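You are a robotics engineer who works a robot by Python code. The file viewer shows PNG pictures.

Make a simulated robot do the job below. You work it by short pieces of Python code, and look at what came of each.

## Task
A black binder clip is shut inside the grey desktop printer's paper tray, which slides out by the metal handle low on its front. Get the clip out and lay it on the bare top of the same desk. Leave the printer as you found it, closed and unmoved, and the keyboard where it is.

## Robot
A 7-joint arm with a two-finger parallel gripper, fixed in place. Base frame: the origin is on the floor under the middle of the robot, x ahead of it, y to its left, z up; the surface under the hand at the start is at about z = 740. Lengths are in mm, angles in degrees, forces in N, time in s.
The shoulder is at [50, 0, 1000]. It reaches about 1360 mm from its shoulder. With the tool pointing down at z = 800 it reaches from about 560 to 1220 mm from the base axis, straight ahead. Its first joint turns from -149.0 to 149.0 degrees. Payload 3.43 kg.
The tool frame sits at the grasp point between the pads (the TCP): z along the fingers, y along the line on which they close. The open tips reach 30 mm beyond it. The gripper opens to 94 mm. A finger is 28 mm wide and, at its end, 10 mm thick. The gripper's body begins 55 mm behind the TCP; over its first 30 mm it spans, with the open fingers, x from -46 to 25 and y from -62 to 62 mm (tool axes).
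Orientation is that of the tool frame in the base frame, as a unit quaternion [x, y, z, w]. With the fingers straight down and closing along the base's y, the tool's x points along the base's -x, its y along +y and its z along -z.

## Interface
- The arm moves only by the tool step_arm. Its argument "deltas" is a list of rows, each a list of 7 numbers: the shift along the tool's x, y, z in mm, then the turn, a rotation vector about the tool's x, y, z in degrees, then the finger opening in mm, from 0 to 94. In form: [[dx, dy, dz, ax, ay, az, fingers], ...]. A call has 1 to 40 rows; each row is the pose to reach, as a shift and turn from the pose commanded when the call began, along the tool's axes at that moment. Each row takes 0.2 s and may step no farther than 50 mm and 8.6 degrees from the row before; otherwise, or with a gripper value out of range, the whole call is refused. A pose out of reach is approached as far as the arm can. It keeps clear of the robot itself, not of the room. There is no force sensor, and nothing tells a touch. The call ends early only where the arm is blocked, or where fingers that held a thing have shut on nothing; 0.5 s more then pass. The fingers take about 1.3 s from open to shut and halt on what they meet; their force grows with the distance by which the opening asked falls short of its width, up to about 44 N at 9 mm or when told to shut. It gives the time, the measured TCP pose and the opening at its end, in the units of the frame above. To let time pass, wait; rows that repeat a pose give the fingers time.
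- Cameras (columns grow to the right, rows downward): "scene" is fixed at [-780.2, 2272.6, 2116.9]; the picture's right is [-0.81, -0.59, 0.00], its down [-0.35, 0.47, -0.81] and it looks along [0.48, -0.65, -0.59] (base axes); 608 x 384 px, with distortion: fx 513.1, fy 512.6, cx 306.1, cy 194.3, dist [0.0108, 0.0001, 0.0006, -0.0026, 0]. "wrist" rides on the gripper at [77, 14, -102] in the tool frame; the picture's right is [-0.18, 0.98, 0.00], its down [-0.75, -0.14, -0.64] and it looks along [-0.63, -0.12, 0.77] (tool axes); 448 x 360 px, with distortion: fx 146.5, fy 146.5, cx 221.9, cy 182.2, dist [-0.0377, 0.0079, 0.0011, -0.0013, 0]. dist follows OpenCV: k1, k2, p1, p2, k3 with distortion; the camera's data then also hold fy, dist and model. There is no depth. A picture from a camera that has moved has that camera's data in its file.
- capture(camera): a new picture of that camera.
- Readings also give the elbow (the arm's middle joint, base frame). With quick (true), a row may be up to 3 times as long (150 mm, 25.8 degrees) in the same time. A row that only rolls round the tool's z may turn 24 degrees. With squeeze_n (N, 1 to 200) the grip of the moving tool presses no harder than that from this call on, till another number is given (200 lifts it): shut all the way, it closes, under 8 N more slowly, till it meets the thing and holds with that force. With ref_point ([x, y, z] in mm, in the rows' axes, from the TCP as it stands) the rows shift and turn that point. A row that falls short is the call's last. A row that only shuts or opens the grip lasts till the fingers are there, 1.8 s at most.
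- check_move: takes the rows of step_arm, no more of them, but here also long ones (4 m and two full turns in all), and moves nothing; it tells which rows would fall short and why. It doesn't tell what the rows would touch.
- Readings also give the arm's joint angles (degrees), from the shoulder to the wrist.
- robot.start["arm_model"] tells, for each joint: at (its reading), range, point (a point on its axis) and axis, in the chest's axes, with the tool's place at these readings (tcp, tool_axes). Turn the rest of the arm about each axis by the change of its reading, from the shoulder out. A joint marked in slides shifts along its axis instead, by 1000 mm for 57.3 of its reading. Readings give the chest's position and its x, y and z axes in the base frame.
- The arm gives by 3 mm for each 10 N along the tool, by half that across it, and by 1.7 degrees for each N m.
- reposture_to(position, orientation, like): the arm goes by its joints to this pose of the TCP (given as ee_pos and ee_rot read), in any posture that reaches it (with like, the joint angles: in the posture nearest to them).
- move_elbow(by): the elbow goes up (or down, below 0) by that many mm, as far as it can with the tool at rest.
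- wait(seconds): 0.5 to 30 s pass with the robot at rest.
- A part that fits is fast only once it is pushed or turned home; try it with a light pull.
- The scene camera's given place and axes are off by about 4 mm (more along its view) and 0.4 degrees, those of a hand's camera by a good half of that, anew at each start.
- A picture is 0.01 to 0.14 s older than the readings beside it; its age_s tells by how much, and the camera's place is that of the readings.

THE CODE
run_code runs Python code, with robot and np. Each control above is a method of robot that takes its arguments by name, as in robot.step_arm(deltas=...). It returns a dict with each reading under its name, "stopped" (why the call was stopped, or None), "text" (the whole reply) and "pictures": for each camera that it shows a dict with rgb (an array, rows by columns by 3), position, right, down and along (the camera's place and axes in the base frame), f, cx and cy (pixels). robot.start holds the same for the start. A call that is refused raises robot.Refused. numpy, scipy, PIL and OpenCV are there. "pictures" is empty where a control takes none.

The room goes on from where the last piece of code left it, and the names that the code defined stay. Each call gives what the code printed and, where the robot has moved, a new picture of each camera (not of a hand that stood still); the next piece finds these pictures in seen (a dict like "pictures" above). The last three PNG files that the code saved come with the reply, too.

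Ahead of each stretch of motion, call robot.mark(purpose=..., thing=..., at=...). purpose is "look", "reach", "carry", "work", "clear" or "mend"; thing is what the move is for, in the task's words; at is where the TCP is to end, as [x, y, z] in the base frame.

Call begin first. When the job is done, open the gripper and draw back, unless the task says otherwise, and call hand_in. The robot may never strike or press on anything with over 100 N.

Request:
begin()

```text
The code runs in /workdir/runs/start0.
time_s: 0.0
ee_pos: [44.6, 713.2, 1030.0]
ee_rot: [0.0, 1.0, 0.0, 0.0]
grip_width: 93.9
joint angles: [-90.5, 107.9, 7.1, 7.1, 0.0, -107.9, 90.5]
elbow: [43.6, 617.3, 1199.1]
chest position: [0.1, -0.2, 1001.2]
chest axes: [[1.0, 0.0, 0.0], [0.0, 1.0, 0.0], [0.0, 0.0, 1.0]]
at 0 s; pictures: scene, wrist
```

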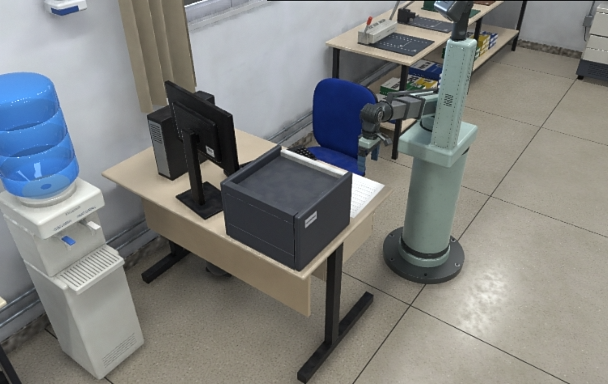

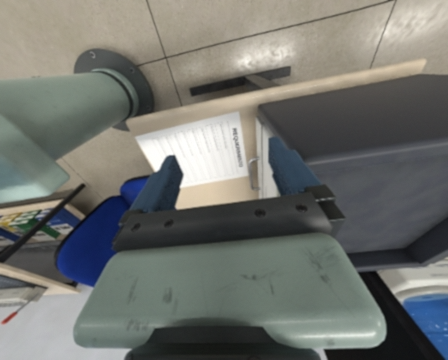

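```python
import cv2, json
from PIL import Image
s=robot.start
print(s.keys())
for k,v in s.items():
    if k!='pictures': print(k, v)
for c,p in s['pictures'].items():
    print(c,{k:v for k,v in p.items() if k!='rgb'})
def big(p,name,box=None,k=3):
    im=Image.fromarray(p['rgb'] if isinstance(p,dict) else p)
    if box: im=im.crop(box)
    im.resize((int(im.width*k),int(im.height*k)),Image.BICUBIC).save(name)
big(s['pictures']['scene'],'a.png',(180,60,440,300),5)
big(s['pictures']['wrist'],'b.png',None,3)
```

```text
dict_keys(['stopped', 'text', 'time_s', 'ee_pos', 'ee_rot', 'grip_width', 'joint angles', 'elbow', 'chest position', 'chest axes', 'pictures', 'arm_model'])
stopped None
text time_s: 0.0
ee_pos: [44.6, 713.2, 1030.0]
ee_rot: [0.0, 1.0, 0.0, 0.0]
grip_width: 93.9
joint angles: [-90.5, 107.9, 7.1, 7.1, 0.0, -107.9, 90.5]
elbow: [43.6, 617.3, 1199.1]
chest position: [0.1, -0.2, 1001.2]
chest axes: [[1.0, 0.0, 0.0], [0.0, 1.0, 0.0], [0.0, 0.0, 1.0]]
time_s 0.0
ee_pos [44.6, 713.2, 1030.0]
ee_rot [0.0, 1.0, 0.0, 0.0]
grip_width 93.9
joint angles [-90.5, 107.9, 7.1, 7.1, 0.0, -107.9, 90.5]
elbow [43.6, 617.3, 1199.1]
chest position [0.1, -0.2, 1001.2]
chest axes [[1.0, 0.0, 0.0], [0.0, 1.0, 0.0], [0.0, 0.0, 1.0]]
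arm_model {'at': [-90.47, 107.87, 7.15, 7.07, 0.0, -107.86, 90.47], 'range': [[-147.0, 147.0], [38.0, 138.0], [0.0, 19.0], [0.0, 19.0], [-164.0, 164.0], [-115.0, 115.0], [-172.0, 172.0]], 'point': [[50.0, 0.0, -130.0], [50.0, 0.0, 0.0], [46.1, 480.4, 154.9], [45.0, 616.8, 198.8], [45.0, 616.8, 198.8], [44.2, 712.0, 229.5], [44.2, 712.0, 164.5]], 'axis': [[0.0, 0.0, -1.0], [1.0, 0.0082, 0.0], [-0.0078, 0.9517, 0.3068], [-0.0078, 0.9517, 0.3068], [-0.0078, 0.9517, 0.3068], [1.0, 0.0081, 0.0001], [0.0001, 0.0001, -1.0]], 'slides': [False, False, True, True, False, False, False], 'tcp': [44.2, 712.0, 29.5], 'tool_axes': [[-1.0, 0.0, -0.0001], [0.0, 1.0, 0.0001], [0.0001, 0.0001, -1.0]]}
scene {'position': array([-780.2, 2272.6, 2116.9]), 'right': array([-0.8069, -0.5907,  0.    ]), 'down': array([-0.3458,  0.4724, -0.8107]), 'along': array([ 0.4789, -0.6542, -0.5855]), 'f': 513.1, 'cx': 306.1, 'cy': 194.3, 'fy': 512.6, 'dist': array([ 0.0108,  0.0001,  0.0006, -0.0026,  0.    ]), 'model': 'radial', 'age_s': 0.106}
wrist {'position': array([ -33.2,  728.3, 1131.3]), 'right': array([1.846e-01, 9.828e-01, 1.000e-04]), 'down': array([ 0.7533, -0.1415,  0.6423]), 'along': array([ 0.6313, -0.1185, -0.7665]), 'f': 146.5, 'cx': 221.9, 'cy': 182.2, 'fy': 146.5, 'dist': array([-0.0377,  0.0079,  0.0011, -0.0013,  0.    ]), 'model': 'radial', 'age_s': 0.071}
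at 0 s; pictures: a.png, b.png
```

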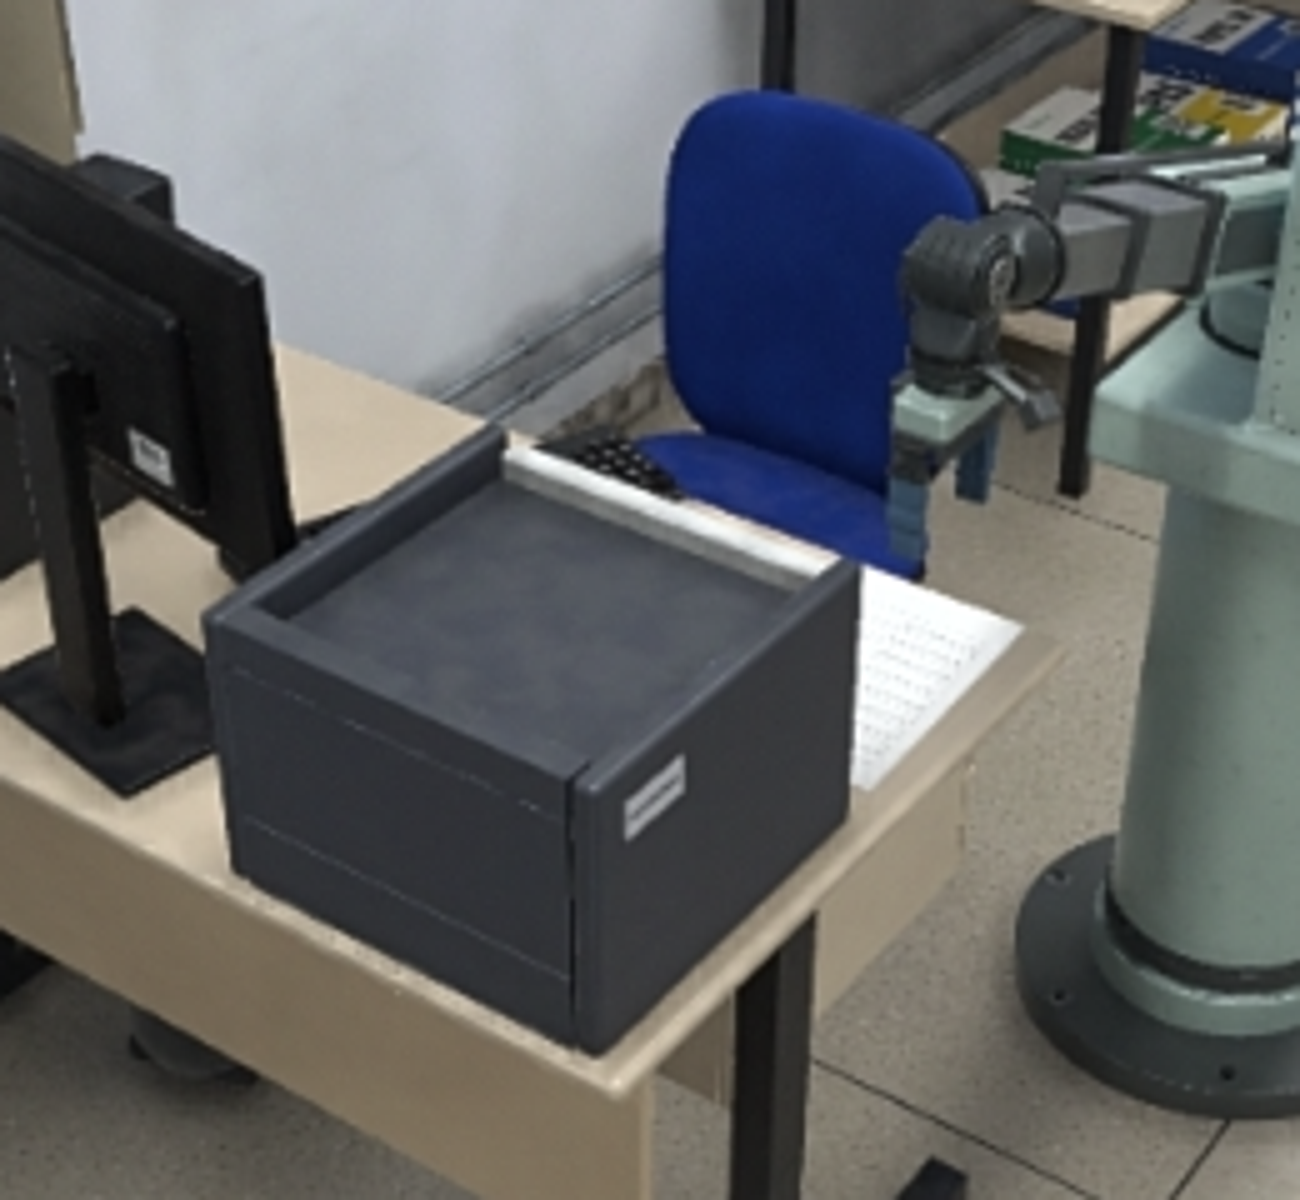

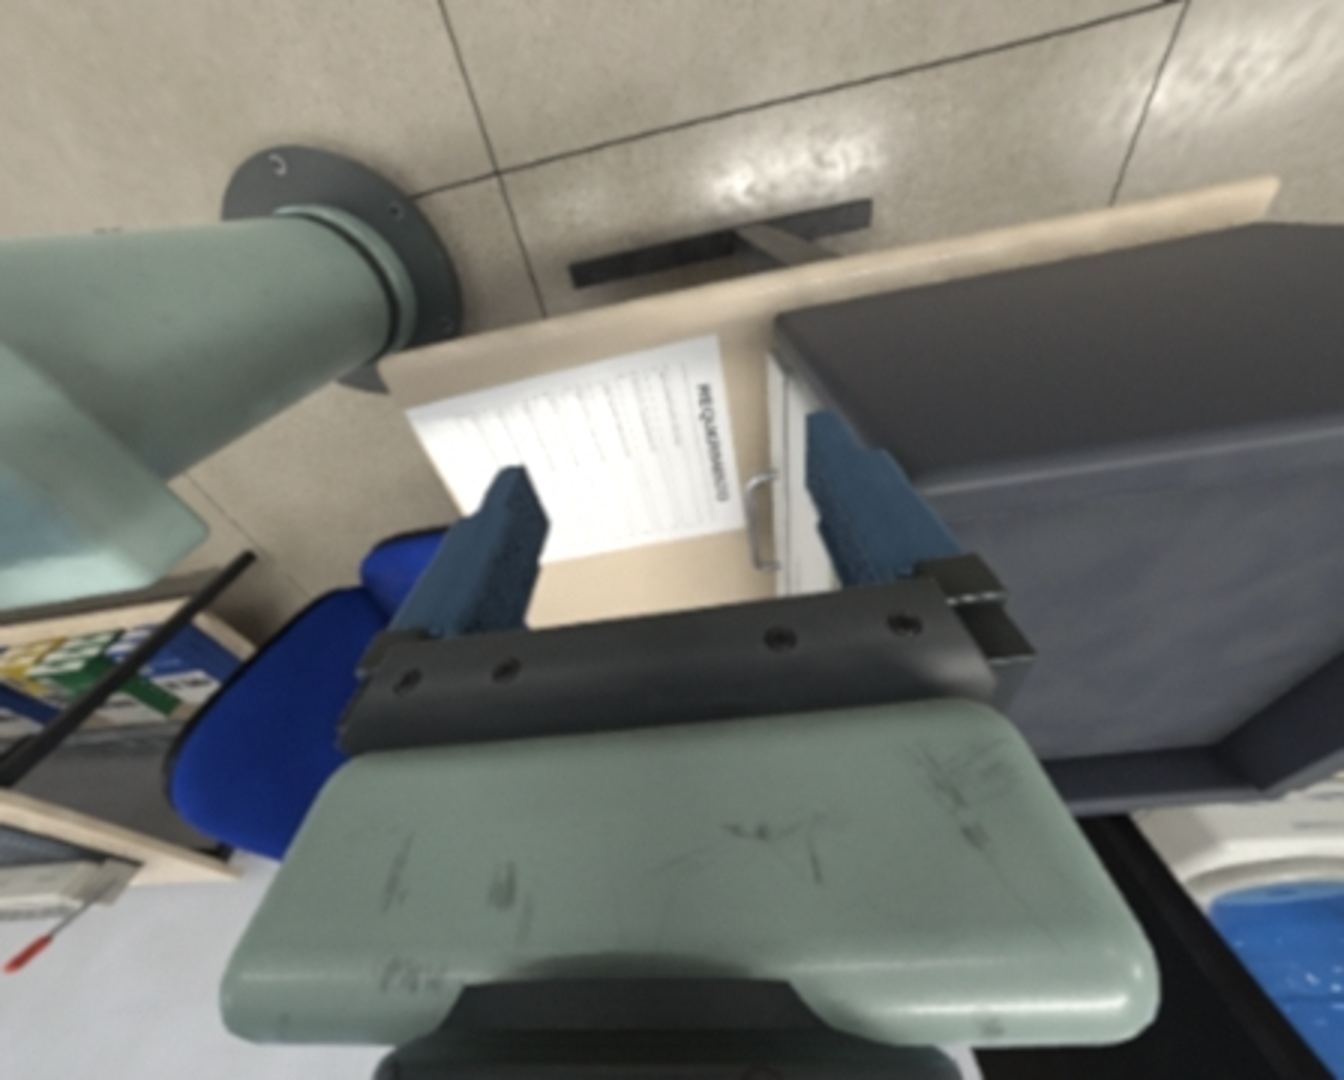

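```python
from scipy.spatial.transform import Rotation as R
np.set_printoptions(precision=1,suppress=True)
def ray(p,u,v):
    K=np.array([[p['f'],0,p['cx']],[0,p['fy'],p['cy']],[0,0,1]])
    x,y=cv2.undistortPointsIter(np.array([[[u,v]]],float),K,np.array(p['dist']),None,None,(cv2.TERM_CRITERIA_COUNT|cv2.TERM_CRITERIA_EPS,100,1e-9))[0,0]
    d=x*np.array(p['right'])+y*np.array(p['down'])+np.array(p['along'])
    return np.array(p['position']),d/np.linalg.norm(d)
def onz(p,u,v,z):
    o,d=ray(p,u,v); return o+d*(z-o[2])/d[2]
def proj(p,P):
    P=np.atleast_2d(np.array(P,float))-p['position']
    Q=np.c_[P@p['right'],P@p['down'],P@p['along']]
    K=np.array([[p['f'],0,p['cx']],[0,p['fy'],p['cy']],[0,0,1]])
    return cv2.projectPoints(Q,np.zeros(3),np.zeros(3),K,np.array(p['dist']))[0][:,0]
def tri(*obs):
    A=np.zeros((3,3));b=np.zeros(3);rs=[]
    for p,u,v in obs:
        o,d=ray(p,u,v);M=np.eye(3)-np.outer(d,d);A+=M;b+=M@o;rs.append((o,M))
    X=np.linalg.solve(A,b)
    return X,np.array([np.linalg.norm(M@(X-o)) for o,M in rs])
S0=s['pictures']['scene'];W0=s['pictures']['wrist']
def sc(u,v): return (S0,180+(u+.5)/5-.5,60+(v+.5)/5-.5)
def wr(u,v): return (W0,(u+.5)/3-.5,(v+.5)/3-.5)
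print('desk corner near robot',tri(sc(1068,645),wr(380,360)))
print('desk far corner',tri(sc(615,1090),wr(1278,178)))
print('paper corner',tri(sc(1023,627),wr(405,411)))
print('paper corner2',tri(sc(862,788),wr(716,335)))
print('printer bottom front',tri(sc(848,822),wr(778,317)))
print('printer bottom back',tri(sc(595,1057),wr(1265,224)))
print('printer top front',tri(sc(850,558),wr(915,490)))
for n,q in dict(pb=(235,875),pb2=(595,1057),pf=(848,822),kb1=(540,442),kb2=(610,428),kb3=(685,497),kb4=(300,528),de=(280,345),de2=(862,568),mon=(125,797),mon2=(135,608)).items(): print(n,onz(*sc(*q),740))
for n,q in dict(h1=(755,482),h2=(760,568),h3=(775,475),h4=(778,567),p=(745,527),p2=(545,563)).items(): print(n,onz(*wr(*q),740),onz(*wr(*q),780))
big(W0,'b.png',(220,90,320,210),10)
```

```text
desk corner near robot (array([ 33.8, 475.7, 755.7]), array([3.2, 3.2]))
desk far corner (array([  41.6, 1164.9,  731.1]), array([5., 5.]))
paper corner (array([ 81.2, 470.6, 752.8]), array([5.2, 5.2]))
paper corner2 (array([ 77.5, 753.4, 740. ]), array([8., 8.]))
printer bottom front (array([ 66.7, 802.7, 742.5]), array([2.6, 2.6]))
printer bottom back (array([  65.8, 1158.1,  746.1]), array([4.6, 4.6]))
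printer top front (array([ 75.8, 802.8, 999.8]), array([8.6, 8.6]))
pb [ 442.7 1157.4  740. ]
pb2 [  74.9 1152.4  740. ]
pf [ 71.1 799.9 740. ]
kb1 [669.  456.8 740. ]
kb2 [627.2 390.2 740. ]
kb3 [483.7 455.9 740. ]
kb4 [758.7 729.7 740. ]
de [1031.8  461.2  740. ]
de2 [269.5 460.7 740. ]
mon [ 590.3 1137.4  740. ]
mon2 [789.6 927.  740. ]
h1 [218.8 774.1 740. ] [193.1 769.4 780. ]
h2 [341.6 773.  740. ] [303.3 768.4 780. ]
h3 [214.2 794.8 740. ] [188.9 788.  780. ]
h4 [344.  794.6 740. ] [305.4 787.8 780. ]
p [275.7 759.5 740. ] [244.1 756.3 780. ]
p2 [285.8 520.  740. ] [253.2 541.3 780. ]
at 0 s; pictures: b.png
```

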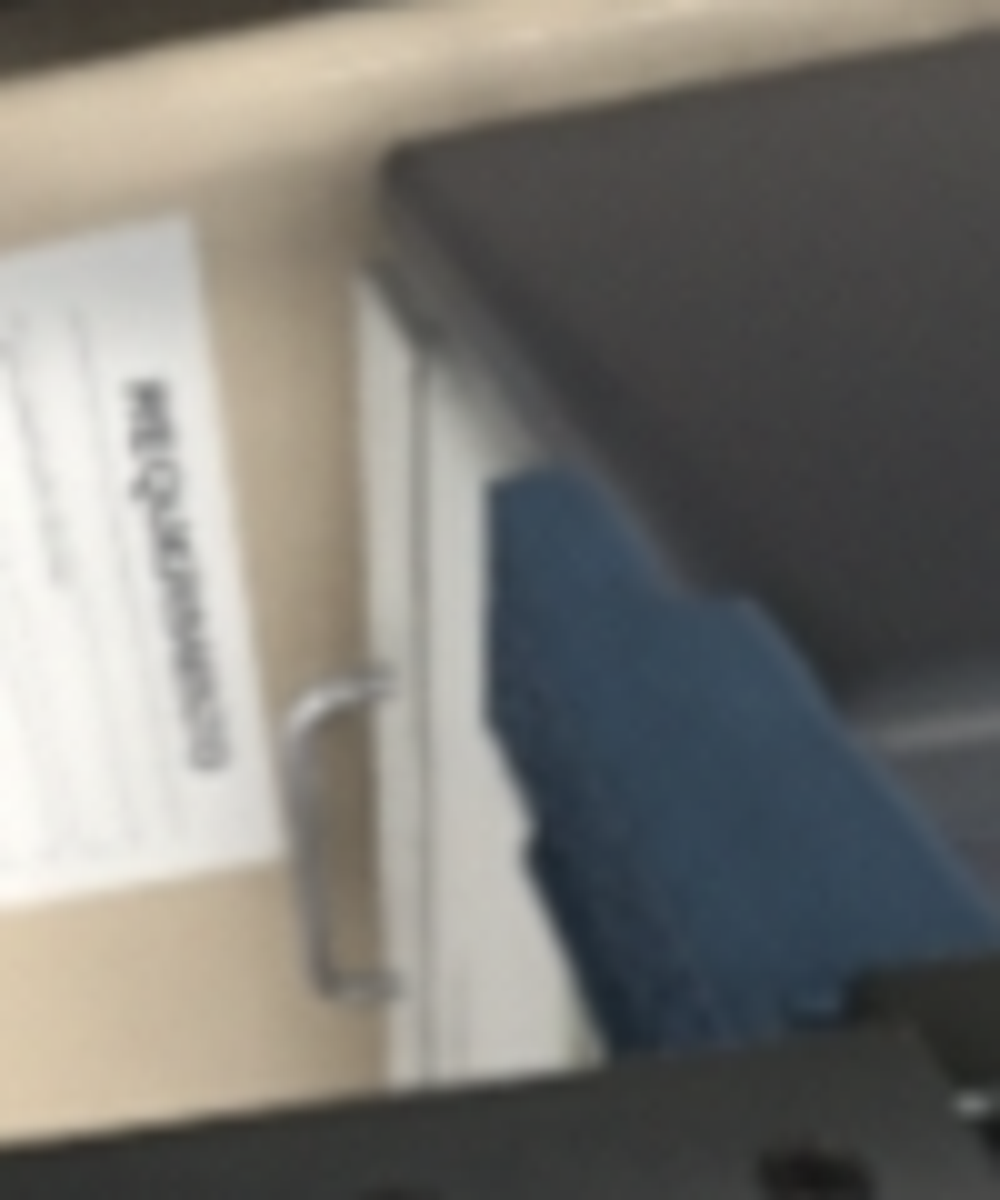

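```python
from scipy.spatial.transform import Slerp
from scipy.interpolate import CubicSpline, PchipInterpolator
R0=R.from_quat([0,1,0,0])
def tilt(t,yaw=0): return R.from_euler('z',yaw,degrees=True)*R.from_euler('x',t,degrees=True)*R0
cmd=dict(p=np.array(s['ee_pos'],float),r=R.from_quat(s['ee_rot']),g=94.)
def plan(wps,v=35,w=6.5,ease=True):
    P=[cmd['p']]+[np.array(a[0],float) for a in wps]; Q=[cmd['r']]+[a[1] for a in wps]; G=[cmd['g']]+[a[2] for a in wps]
    T=[0]
    for i in range(1,len(P)):
        T.append(T[-1]+max(np.linalg.norm(P[i]-P[i-1])/v,np.degrees((Q[i]*Q[i-1].inv()).magnitude())/w,1e-3))
    n=int(np.ceil(T[-1]))+(2 if ease else 0)
    wt=np.ones(n)
    if ease and n>=4: wt[0]=wt[-1]=.35; wt[1]=wt[-2]=.75
    ts=np.clip(np.cumsum(wt)/wt.sum()*T[-1],0,T[-1])
    f=PchipInterpolator(T,np.array(P)); sl=Slerp(T,R.concatenate(Q))
    return [(f(t),sl(t),float(np.interp(t,T,G))) for t in ts]
def rows(path):
    return [list(map(float,np.r_[cmd['r'].inv().apply(p-cmd['p']),(cmd['r'].inv()*r).as_rotvec(degrees=True),g])) for p,r,g in path]
def run(path,**k):
    o=robot.step_arm(deltas=rows(path),**k)
    cmd.update(p=np.array(path[-1][0]),r=path[-1][1],g=path[-1][2])
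    print(o['text']); print('stopped',o['stopped'],'err',np.array(o['ee_pos'])-cmd['p'],(R.from_quat(o['ee_rot'])*cmd['r'].inv()).as_rotvec(degrees=True))
    return o
def check(path): print(robot.check_move(deltas=rows(path))['text'])
print(tilt(35).as_matrix().round(2).tolist())
path=plan([((252,700,880),tilt(35),40)])
check(path+[(np.array([252,756,795.]),tilt(35),30),(np.array([252,600,795.]),tilt(35),30),(np.array([252,570,795.]),tilt(35),30),(np.array([252,540,795.]),tilt(35),30)])
robot.mark(purpose='reach',thing="the paper tray's metal handle",at=[252,700,880])
o=run(path)
W1=o['pictures']['wrist'] if o['pictures'] else robot.capture(camera='wrist')['pictures']['wrist']
big(W1,'b.png',None,3)
```

```text
[[-1.0, 0.0, 0.0], [0.0, 0.82, 0.57], [0.0, 0.57, -0.82]]
would fall short: row 13, 14 (row 13: joint 3, 4 at its end (1 is at the shoulder); short by 10.0 mm and 0.0 degrees; no clear posture reaches the last pose from here; it does with the tool turned by [-15.0, 0.0, 0.0] degrees about the base axes)
time_s: 2.8
ee_pos: [251.4, 698.8, 880.4]
ee_rot: [0.0, 0.953, 0.302, -0.001]
grip_width: 39.6
joint angles: [-71.0, 94.0, 3.4, 3.4, 12.4, -60.9, 68.3]
elbow: [217.1, 486.4, 1034.3]
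joints allow a turn about the tool's z of: [100.0, -240.0]
chest position: [0.1, -0.2, 1001.2]
chest axes: [[1.0, 0.0, 0.0], [0.0, 1.0, 0.0], [0.0, 0.0, 1.0]]
stopped None err [-0.6 -1.2  0.4] [0.2 0.1 0. ]
at 3 s; pictures: scene, wrist, b.png
```

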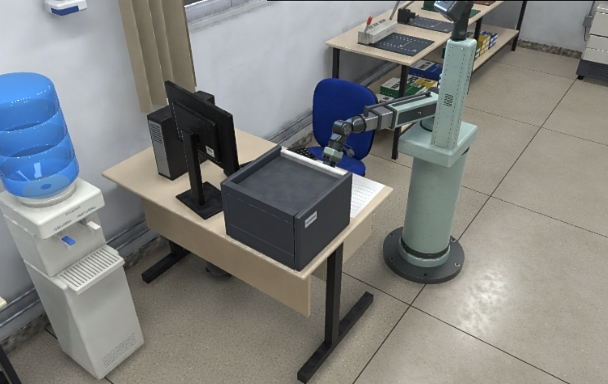

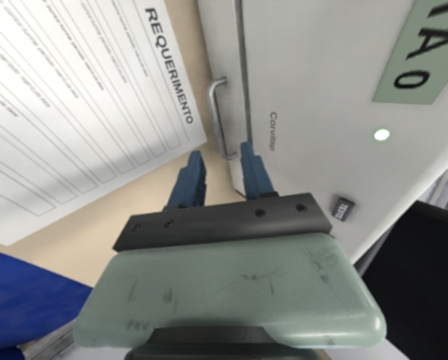

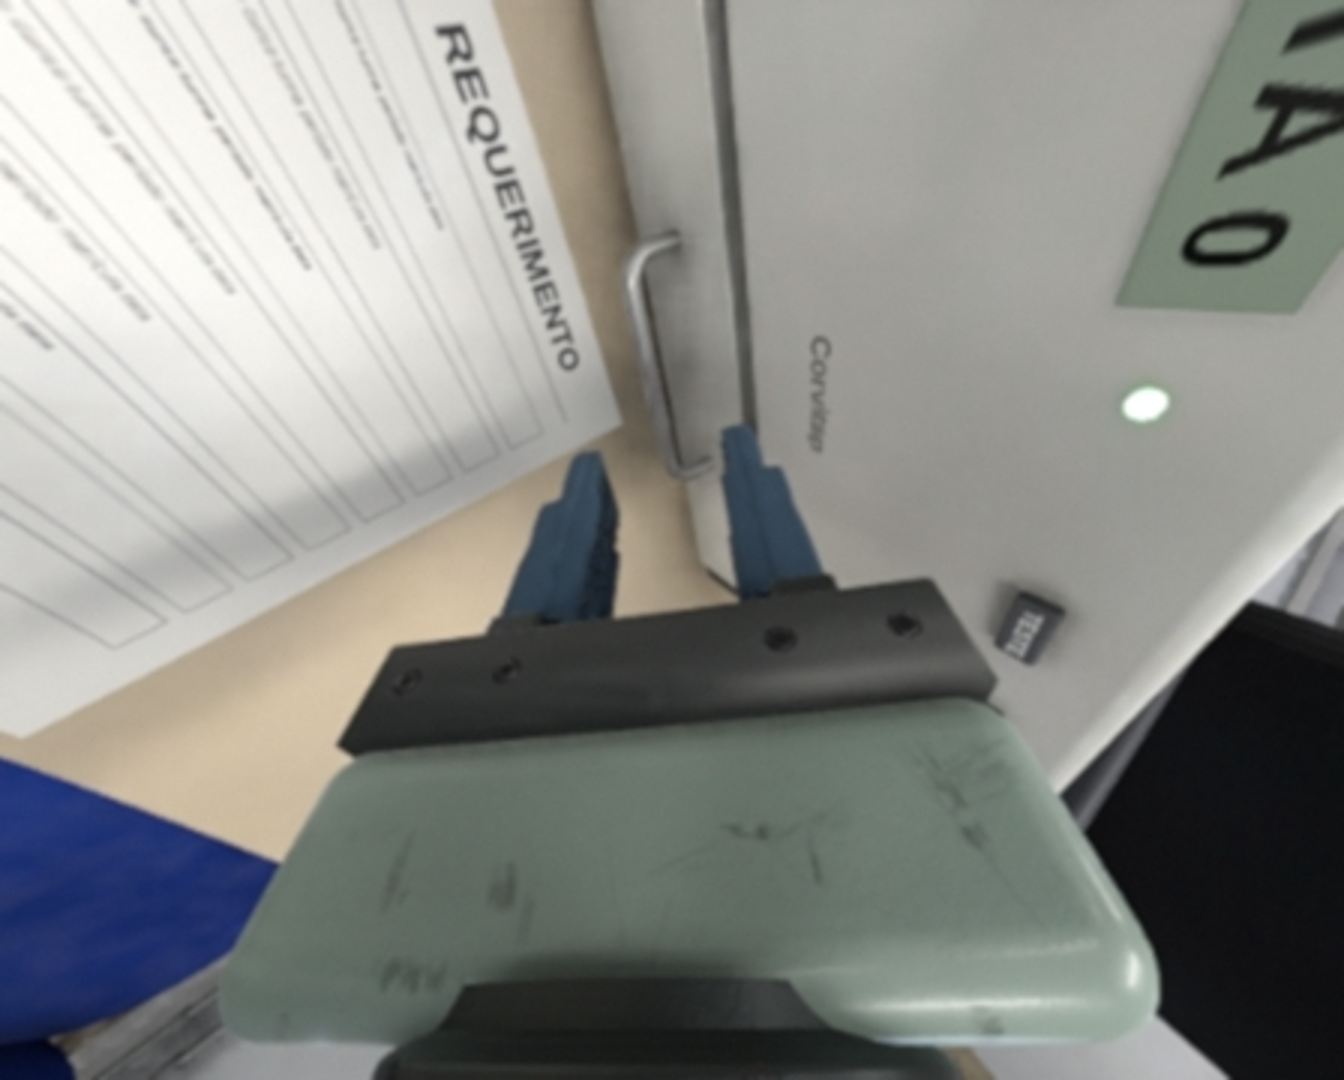

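```python
def px(p,u,v,k=3,o=(0,0)): return (p,o[0]+(u+.5)/k-.5,o[1]+(v+.5)/k-.5)
w0=lambda u,v: px(W0,u,v,10,(220,90))
print('paper corner',tri(w0(281,858),px(W1,622,426)))
print('post L',tri(w0(388,683),px(W1,677,240)))
print('post R',tri(w0(395,985),px(W1,710,465)))
print('bend L',tri(w0(303,715),px(W1,636,260)))
print('bend R',tri(w0(327,985),px(W1,678,472)))
print('R',tri(w0(145,385),px(W1,452,28)))
print('O',tri(w0(208,757),px(W1,565,360)))
print(W1['position'])
big(W1,'b.png',(180,50,290,210),8)
```

```text
paper corner (array([279.4, 759.7, 737.8]), array([2., 2.]))
post L (array([190.9, 790.4, 779.1]), array([1.9, 1.9]))
post R (array([304.1, 788.7, 781.9]), array([2.4, 2.4]))
bend L (array([193.8, 765.7, 783.1]), array([1.3, 1.3]))
bend R (array([298.9, 766.7, 781.7]), array([1.5, 1.5]))
R (array([111.7, 736.1, 735.8]), array([1.5, 1.5]))
O (array([233.8, 739.1, 736.3]), array([0.7, 0.7]))
[173.3 654.4 971.8]
at 3 s; pictures: b.png
```

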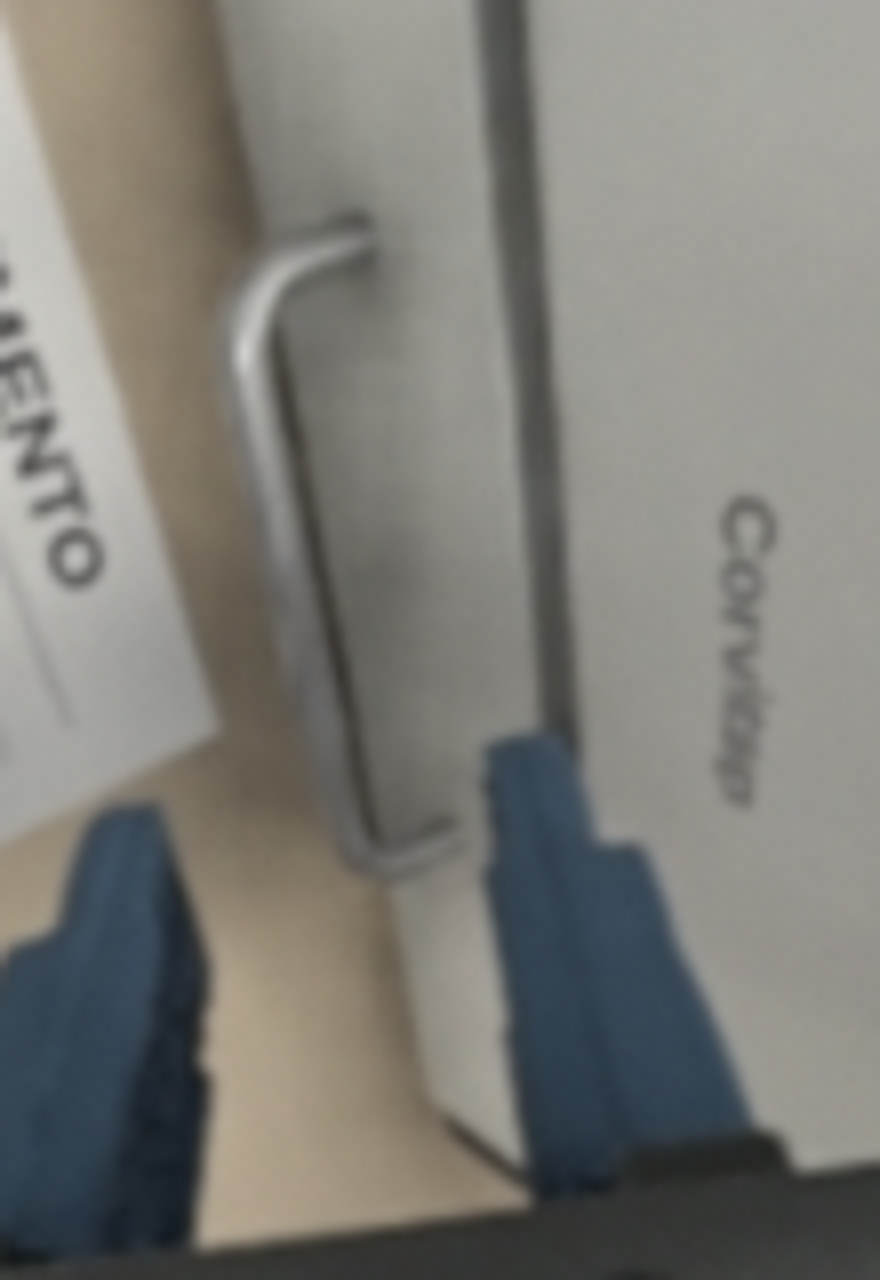

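```python
def pic(o,c='wrist'):
    return o['pictures'][c] if o['pictures'] and c in o['pictures'] else robot.capture(camera=c)['pictures'][c]
def overlay(p,name,lines,box=None,k=3):
    im=Image.fromarray(p['rgb']); box=box or (0,0,im.width,im.height)
    im=im.crop(box); a=np.array(im.resize((im.width*k,im.height*k),Image.BICUBIC))
    for L in lines:
        L=np.array(L,float); LL=np.vstack([np.linspace(L[i],L[i+1],12) for i in range(len(L)-1)])
        uv=(proj(p,LL)-box[:2]+.5)*k-.5
        cv2.polylines(a,[uv.round().astype(np.int32)],False,(255,0,0),1,cv2.LINE_AA)
    Image.fromarray(a).save(name)
def fingers(o):
    r=R.from_quat(o['ee_rot']);g=o['grip_width']/2
    return [r.apply([[14,sg*g,0],[14,sg*g,30],[14,sg*(g+10),30],[14,sg*(g+10),10]])+o['ee_pos'] for sg in(1,-1)]+[r.apply([[14,sg*g,30],[-14,sg*g,30]])+o['ee_pos'] for sg in (1,-1)]
o1=o
robot.mark(purpose='reach',thing="the paper tray's metal handle",at=[247,736,828])
o=run(plan([((247,736,828),tilt(30),24)],v=25)); o2=o
W2=pic(o)
H=[[191,790,782],[191,762,782],[304,762,782],[304,790,782]]
overlay(W2,'b.png',[H]+fingers(o),(160,50,300,210),8)
overlay(W1,'a.png',[H]+fingers(o1),(160,50,300,210),8)
```

```text
time_s: 4.0
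ee_pos: [246.9, 735.2, 828.7]
ee_rot: [0.002, 0.966, 0.259, -0.001]
grip_width: 25.5
joint angles: [-72.8, 90.1, 4.8, 4.7, 9.8, -61.6, 70.5]
elbow: [215.1, 538.6, 1002.6]
joints allow a turn about the tool's z of: [100.0, -240.0]
chest position: [0.1, -0.2, 1001.2]
chest axes: [[1.0, 0.0, 0.0], [0.0, 1.0, 0.0], [0.0, 0.0, 1.0]]
stopped None err [-0.1 -0.8  0.7] [ 0.   0.2 -0.2]
at 4 s; pictures: scene, wrist, b.png, a.png
```

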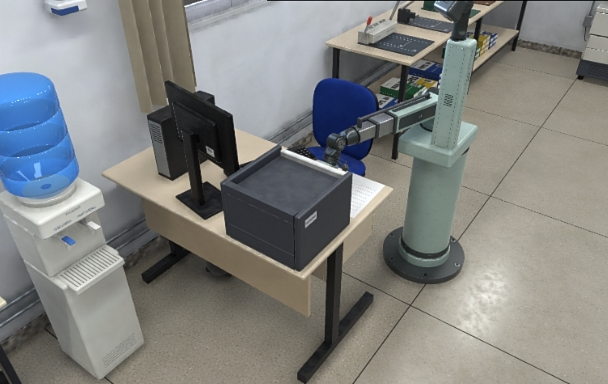

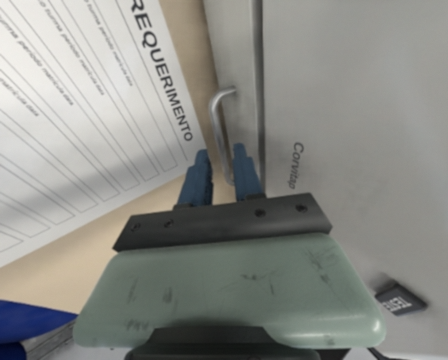

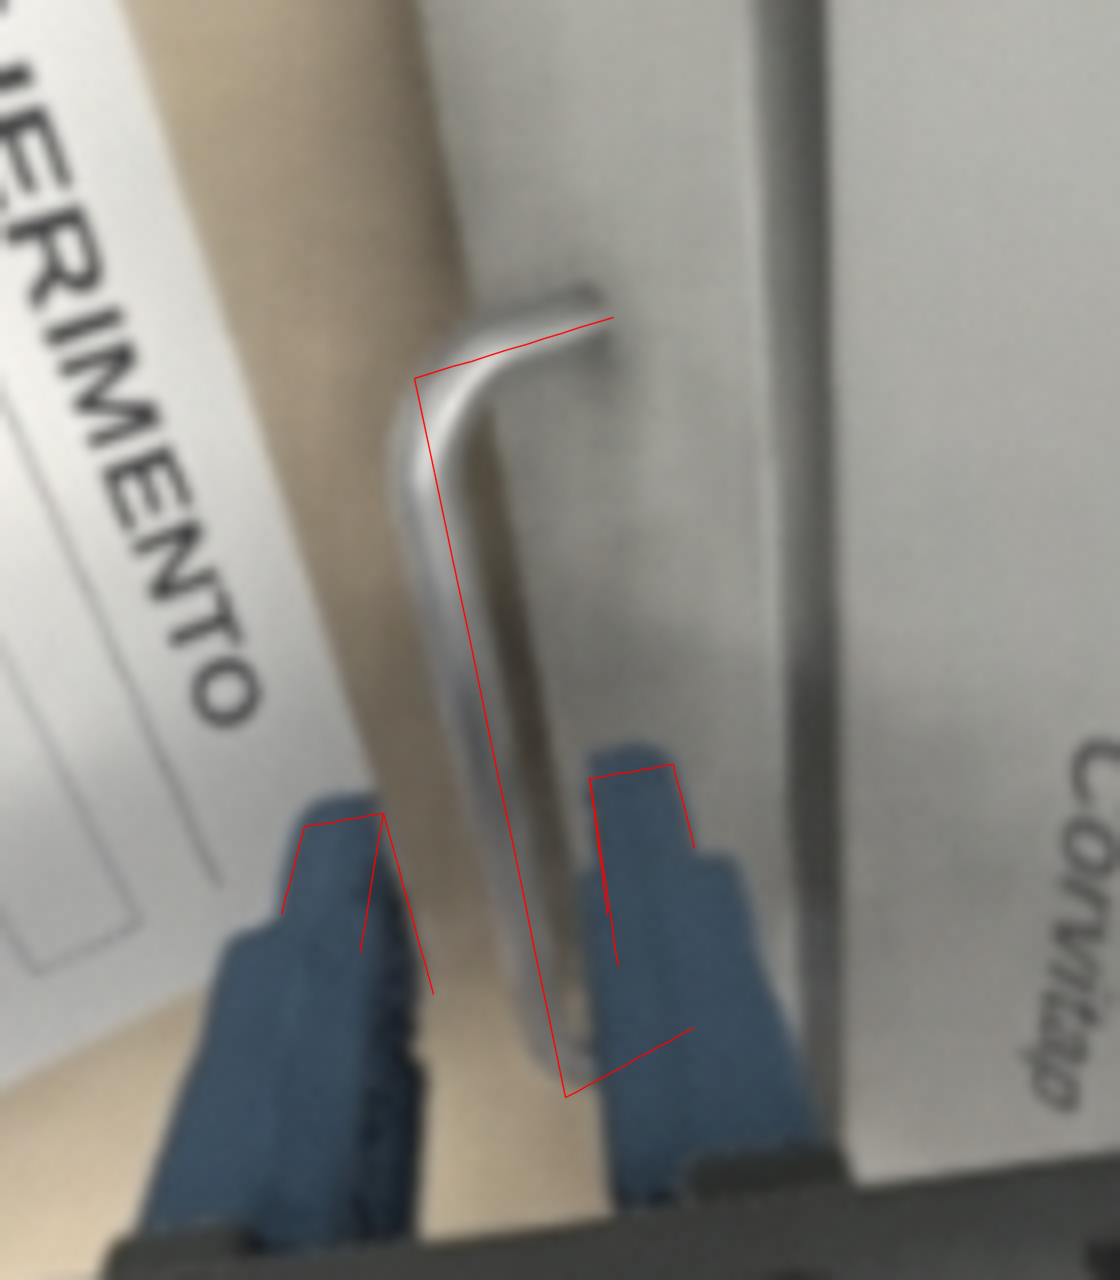

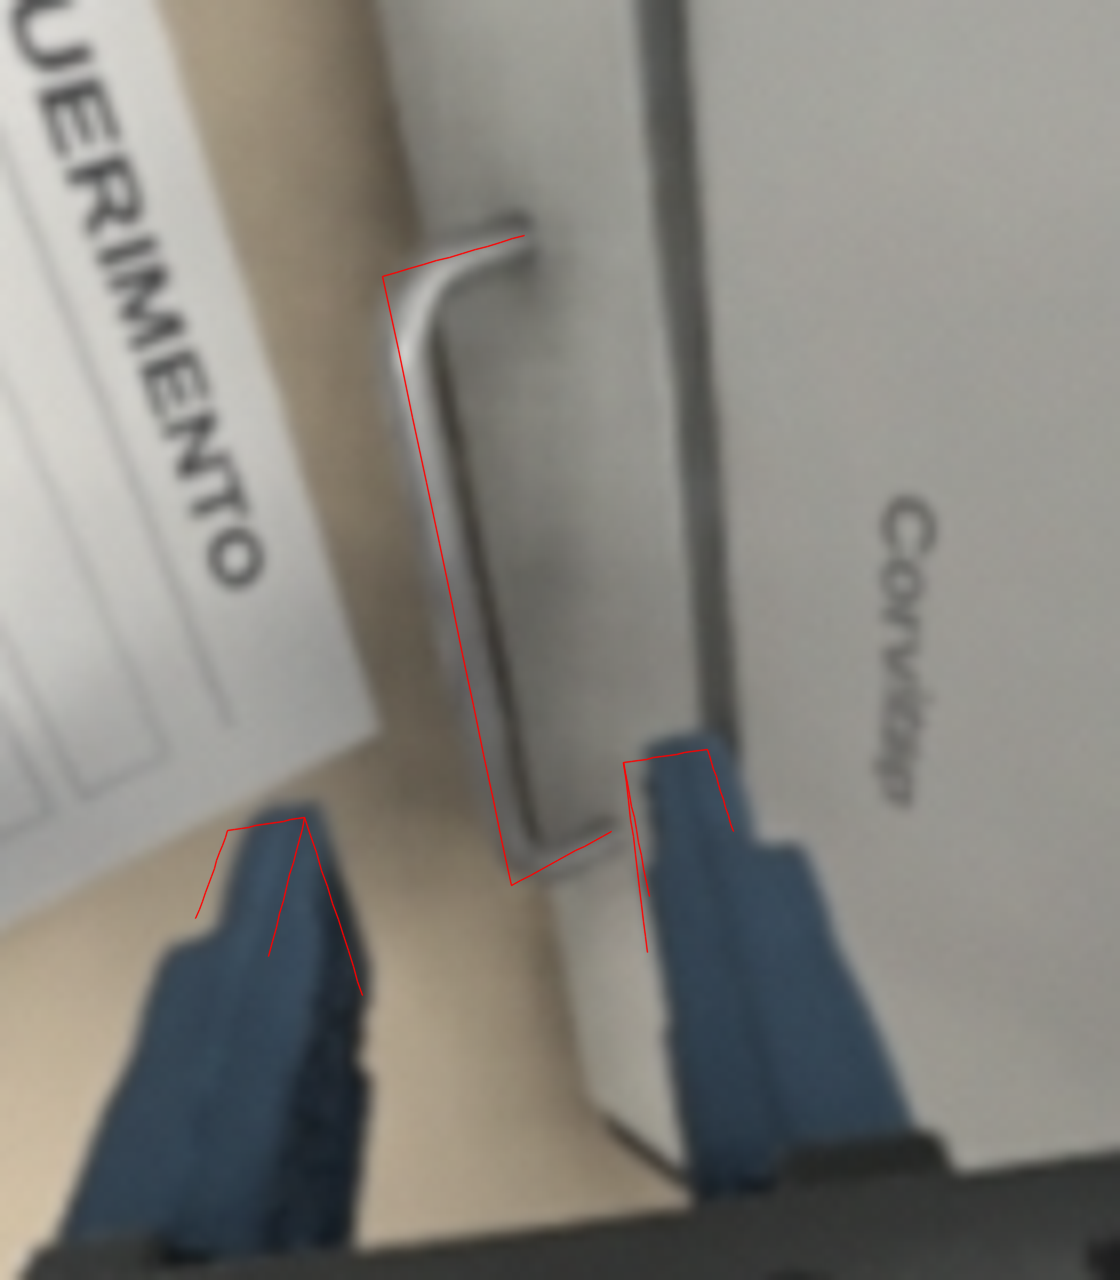

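```python
w1=lambda u,v: px(W1,u,v,8,(160,50)); w2=lambda u,v: px(W2,u,v,8,(160,50))
print('post L',tri(w0(388,683),w1(527,235),w2(606,312)),tri(w1(527,235),w2(606,312)))
print('O',tri(w1(237,562),w2(227,693)))
print('C',tri(w1(908,518),w2(1110,765)))
for p,rr,uc in ((W1,range(2,135,12),lambda v:238+v*11/135),(W2,range(2,185,12),lambda v:256+v*6/185)):
    g=p['rgb'].astype(float).mean(2);pts=[]
    for v in rr:
        u=int(uc(v));seg=g[v-1:v+2,u-9:u+9].mean(0);d=np.diff(seg);i=np.argmin(d);j=np.argmax(d)
        f=lambda i:(u-9+.5+(np.arange(i-1,i+2)*d[i-1:i+2]).sum()/d[i-1:i+2].sum())
        pts.append(np.r_[onz(p,f(i),v,812),onz(p,f(j),v,812)])
    pts=np.array(pts);print(pts, np.degrees(np.polyfit(pts[:,0],pts[:,1],1)[0]),np.degrees(np.polyfit(pts[:,3],pts[:,4],1)[0]))
for oo,p in((s,W0),(o1,W1),(o2,W2)):
    r=R.from_quat(oo['ee_rot']);print(r.inv().apply(p['position']-oo['ee_pos']),r.inv().apply(p['along'])*100)
print('button',tri(px(W1,1030,630),(W2,399,303)))
```

```text
post L (array([190.3, 790.2, 780. ]), array([1.9, 1.6, 0.3])) (array([190.4, 788.3, 784.1]), array([0.7, 0.7]))
O (array([232.5, 738.8, 741.6]), array([1.4, 1.4]))
C (array([231.2, 798.3, 853. ]), array([1.2, 1.2]))
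[[130.7 791.7 812.  130.9 801.  812. ]
 [138.5 792.  812.  138.9 801.  812. ]
 [147.  792.1 812.  147.5 801.2 812. ]
 [156.  792.1 812.  156.9 801.3 812. ]
 [165.8 792.  812.  166.9 801.6 812. ]
 [176.4 791.9 812.  177.8 801.8 812. ]
 [187.7 791.9 812.  189.5 801.9 812. ]
 [200.2 792.5 812.  202.  801.4 812. ]
 [213.7 793.1 812.  215.7 801.3 812. ]
 [228.3 792.8 812.  230.9 801.9 812. ]
 [244.4 793.  812.  247.2 801.7 812. ]
 [261.9 792.7 812.  265.5 802.2 812. ]] 0.5434764536854336 0.3851658699171915
[[141.5 789.3 812.  141.9 798.2 812. ]
 [146.7 789.  812.  147.3 798.  812. ]
 [152.4 789.2 812.  153.1 797.8 812. ]
 [158.4 788.8 812.  159.4 797.7 812. ]
 [165.  789.1 812.  166.1 797.7 812. ]
 [172.  788.7 812.  173.5 798.  812. ]
 [179.7 789.  812.  181.3 797.9 812. ]
 [188.  789.  812.  189.8 797.8 812. ]
 [197.  789.  812.  199.1 797.6 812. ]
 [206.9 789.4 812.  209.2 797.6 812. ]
 [217.6 789.5 812.  220.4 798.1 812. ]
 [229.4 789.1 812.  232.6 798.1 812. ]
 [242.3 788.7 812.  246.  797.9 812. ]
 [257.1 789.1 812.  261.1 798.  812. ]
 [273.7 789.6 812.  270.2 782.8 812. ]
 [293.4 791.3 812.  297.3 798.  812. ]] 0.4454584440116347 -1.671271005572672
[  77.8   15.1 -101.3] [-63.1 -11.8  76.6]
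[  78.3   16.3 -100.1] [-63.3 -11.6  76.6]
[ 78.6  13.9 -99.4] [-62.9 -11.9  76.8]
button (array([310.6, 790.8, 952.3]), array([1.5, 1.5]))
at 4 s; pictures: none, as the robot has not moved
```

```python
robot.mark(purpose='reach',thing="the paper tray's metal handle",at=[247,751.5,798])
path=plan([((247,751.5,798),tilt(30),24)],v=18)
path.append((path[-1][0],path[-1][1],0))
o=run(path);o3=o;W3=pic(o)
overlay(W3,'b.png',[H]+fingers(o),(160,60,300,220),8)
check(plan([((247,565,798),tilt(30),0)],v=20))
```

```text
time_s: 5.8
ee_pos: [247.2, 751.5, 797.1]
ee_rot: [0.0, 0.966, 0.26, -0.001]
grip_width: 8.4
joint angles: [-73.1, 87.6, 5.2, 5.1, 9.9, -59.0, 70.3]
elbow: [218.8, 551.7, 977.0]
joints allow a turn about the tool's z of: [100.0, -240.0]
chest position: [0.1, -0.2, 1001.2]
chest axes: [[1.0, 0.0, 0.0], [0.0, 1.0, 0.0], [0.0, 0.0, 1.0]]
stopped None err [ 0.2  0.  -0.9] [0.1 0.1 0. ]
every row is in reach
at 6 s; pictures: scene, wrist, b.png
```

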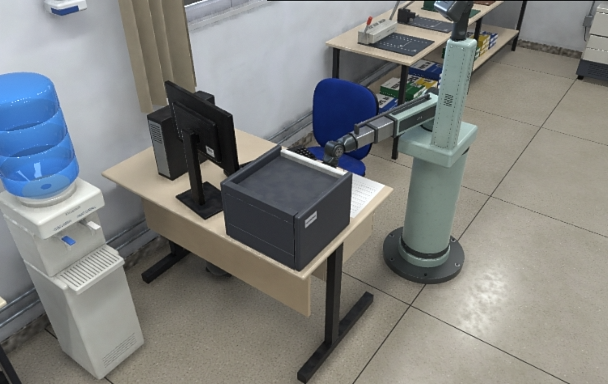

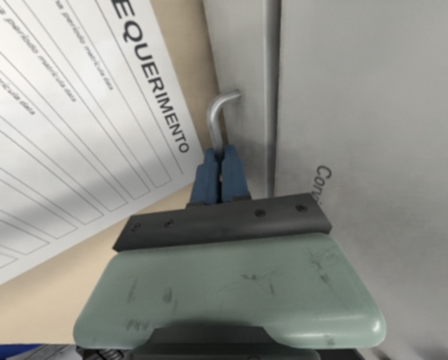

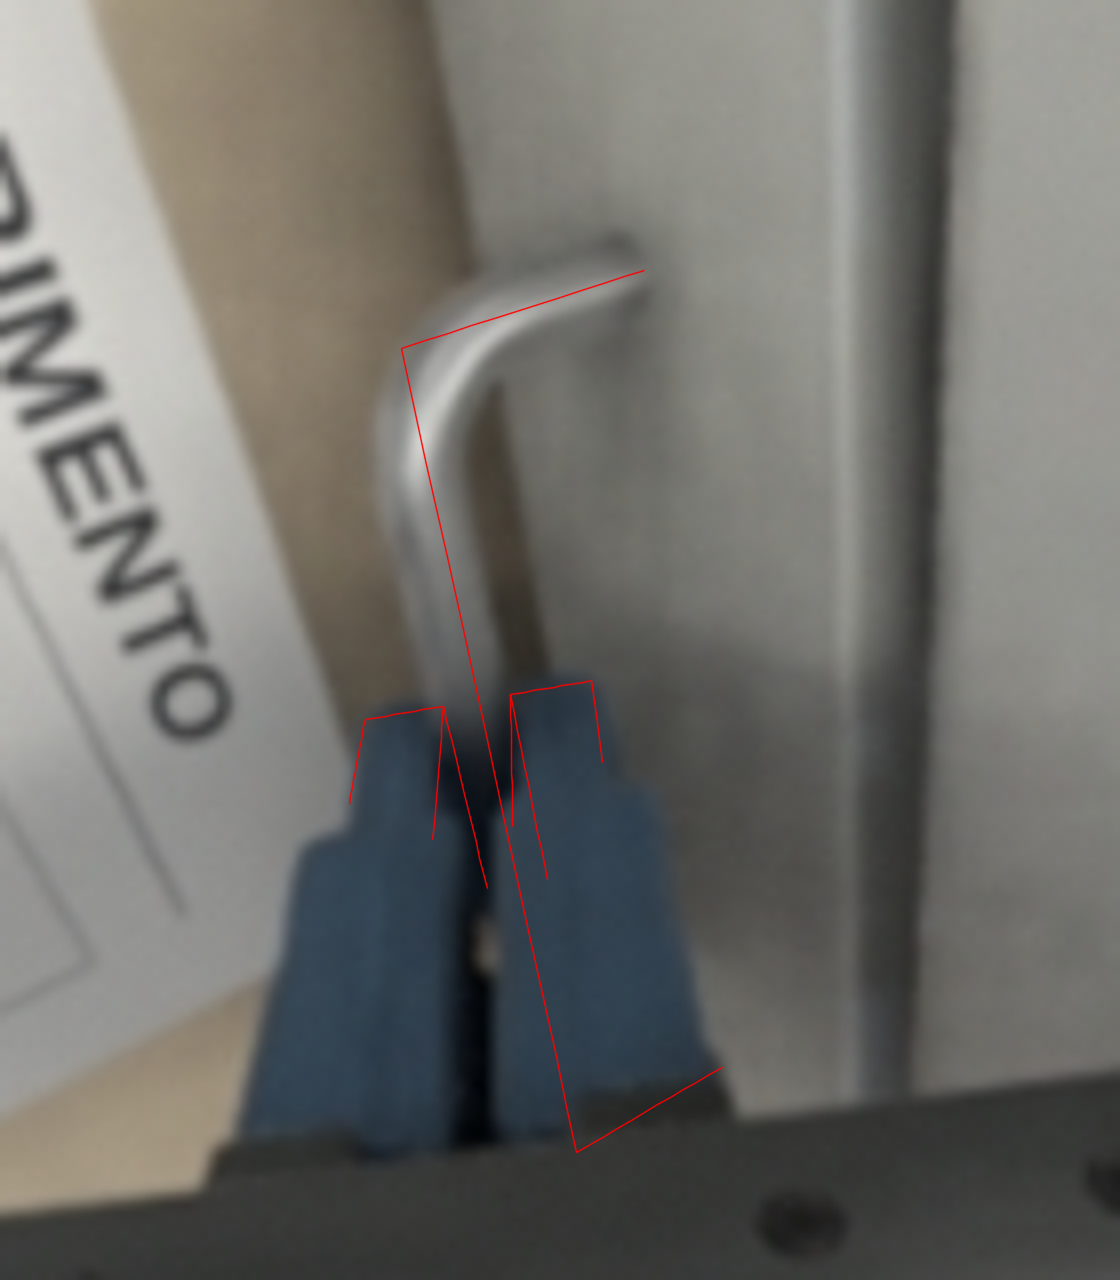

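```python
robot.mark(purpose='work',thing="the paper tray, pulled out by its metal handle",at=[247,621.5,798])
o=run(plan([((247,621.5,798),tilt(30),0)],v=15));o4=o;W4=pic(o);S4=pic(o,'scene')
big(W4,'b.png',None,3);big(S4,'a.png',(180,60,440,300),5)
```

```text
time_s: 8.4
ee_pos: [246.5, 621.3, 797.7]
ee_rot: [-0.001, 0.965, 0.261, -0.001]
grip_width: 8.3
joint angles: [-69.3, 87.0, 1.7, 1.6, 12.2, -59.0, 65.5]
elbow: [212.6, 426.4, 974.6]
joints allow a turn about the tool's z of: [100.0, -230.0]
chest position: [0.1, -0.1, 1001.2]
chest axes: [[1.0, 0.0, 0.0], [0.0, 1.0, -0.0001], [0.0, 0.0001, 1.0]]
stopped None err [-0.5 -0.2 -0.3] [0.3 0.1 0.1]
at 8 s; pictures: scene, wrist, b.png, a.png
```

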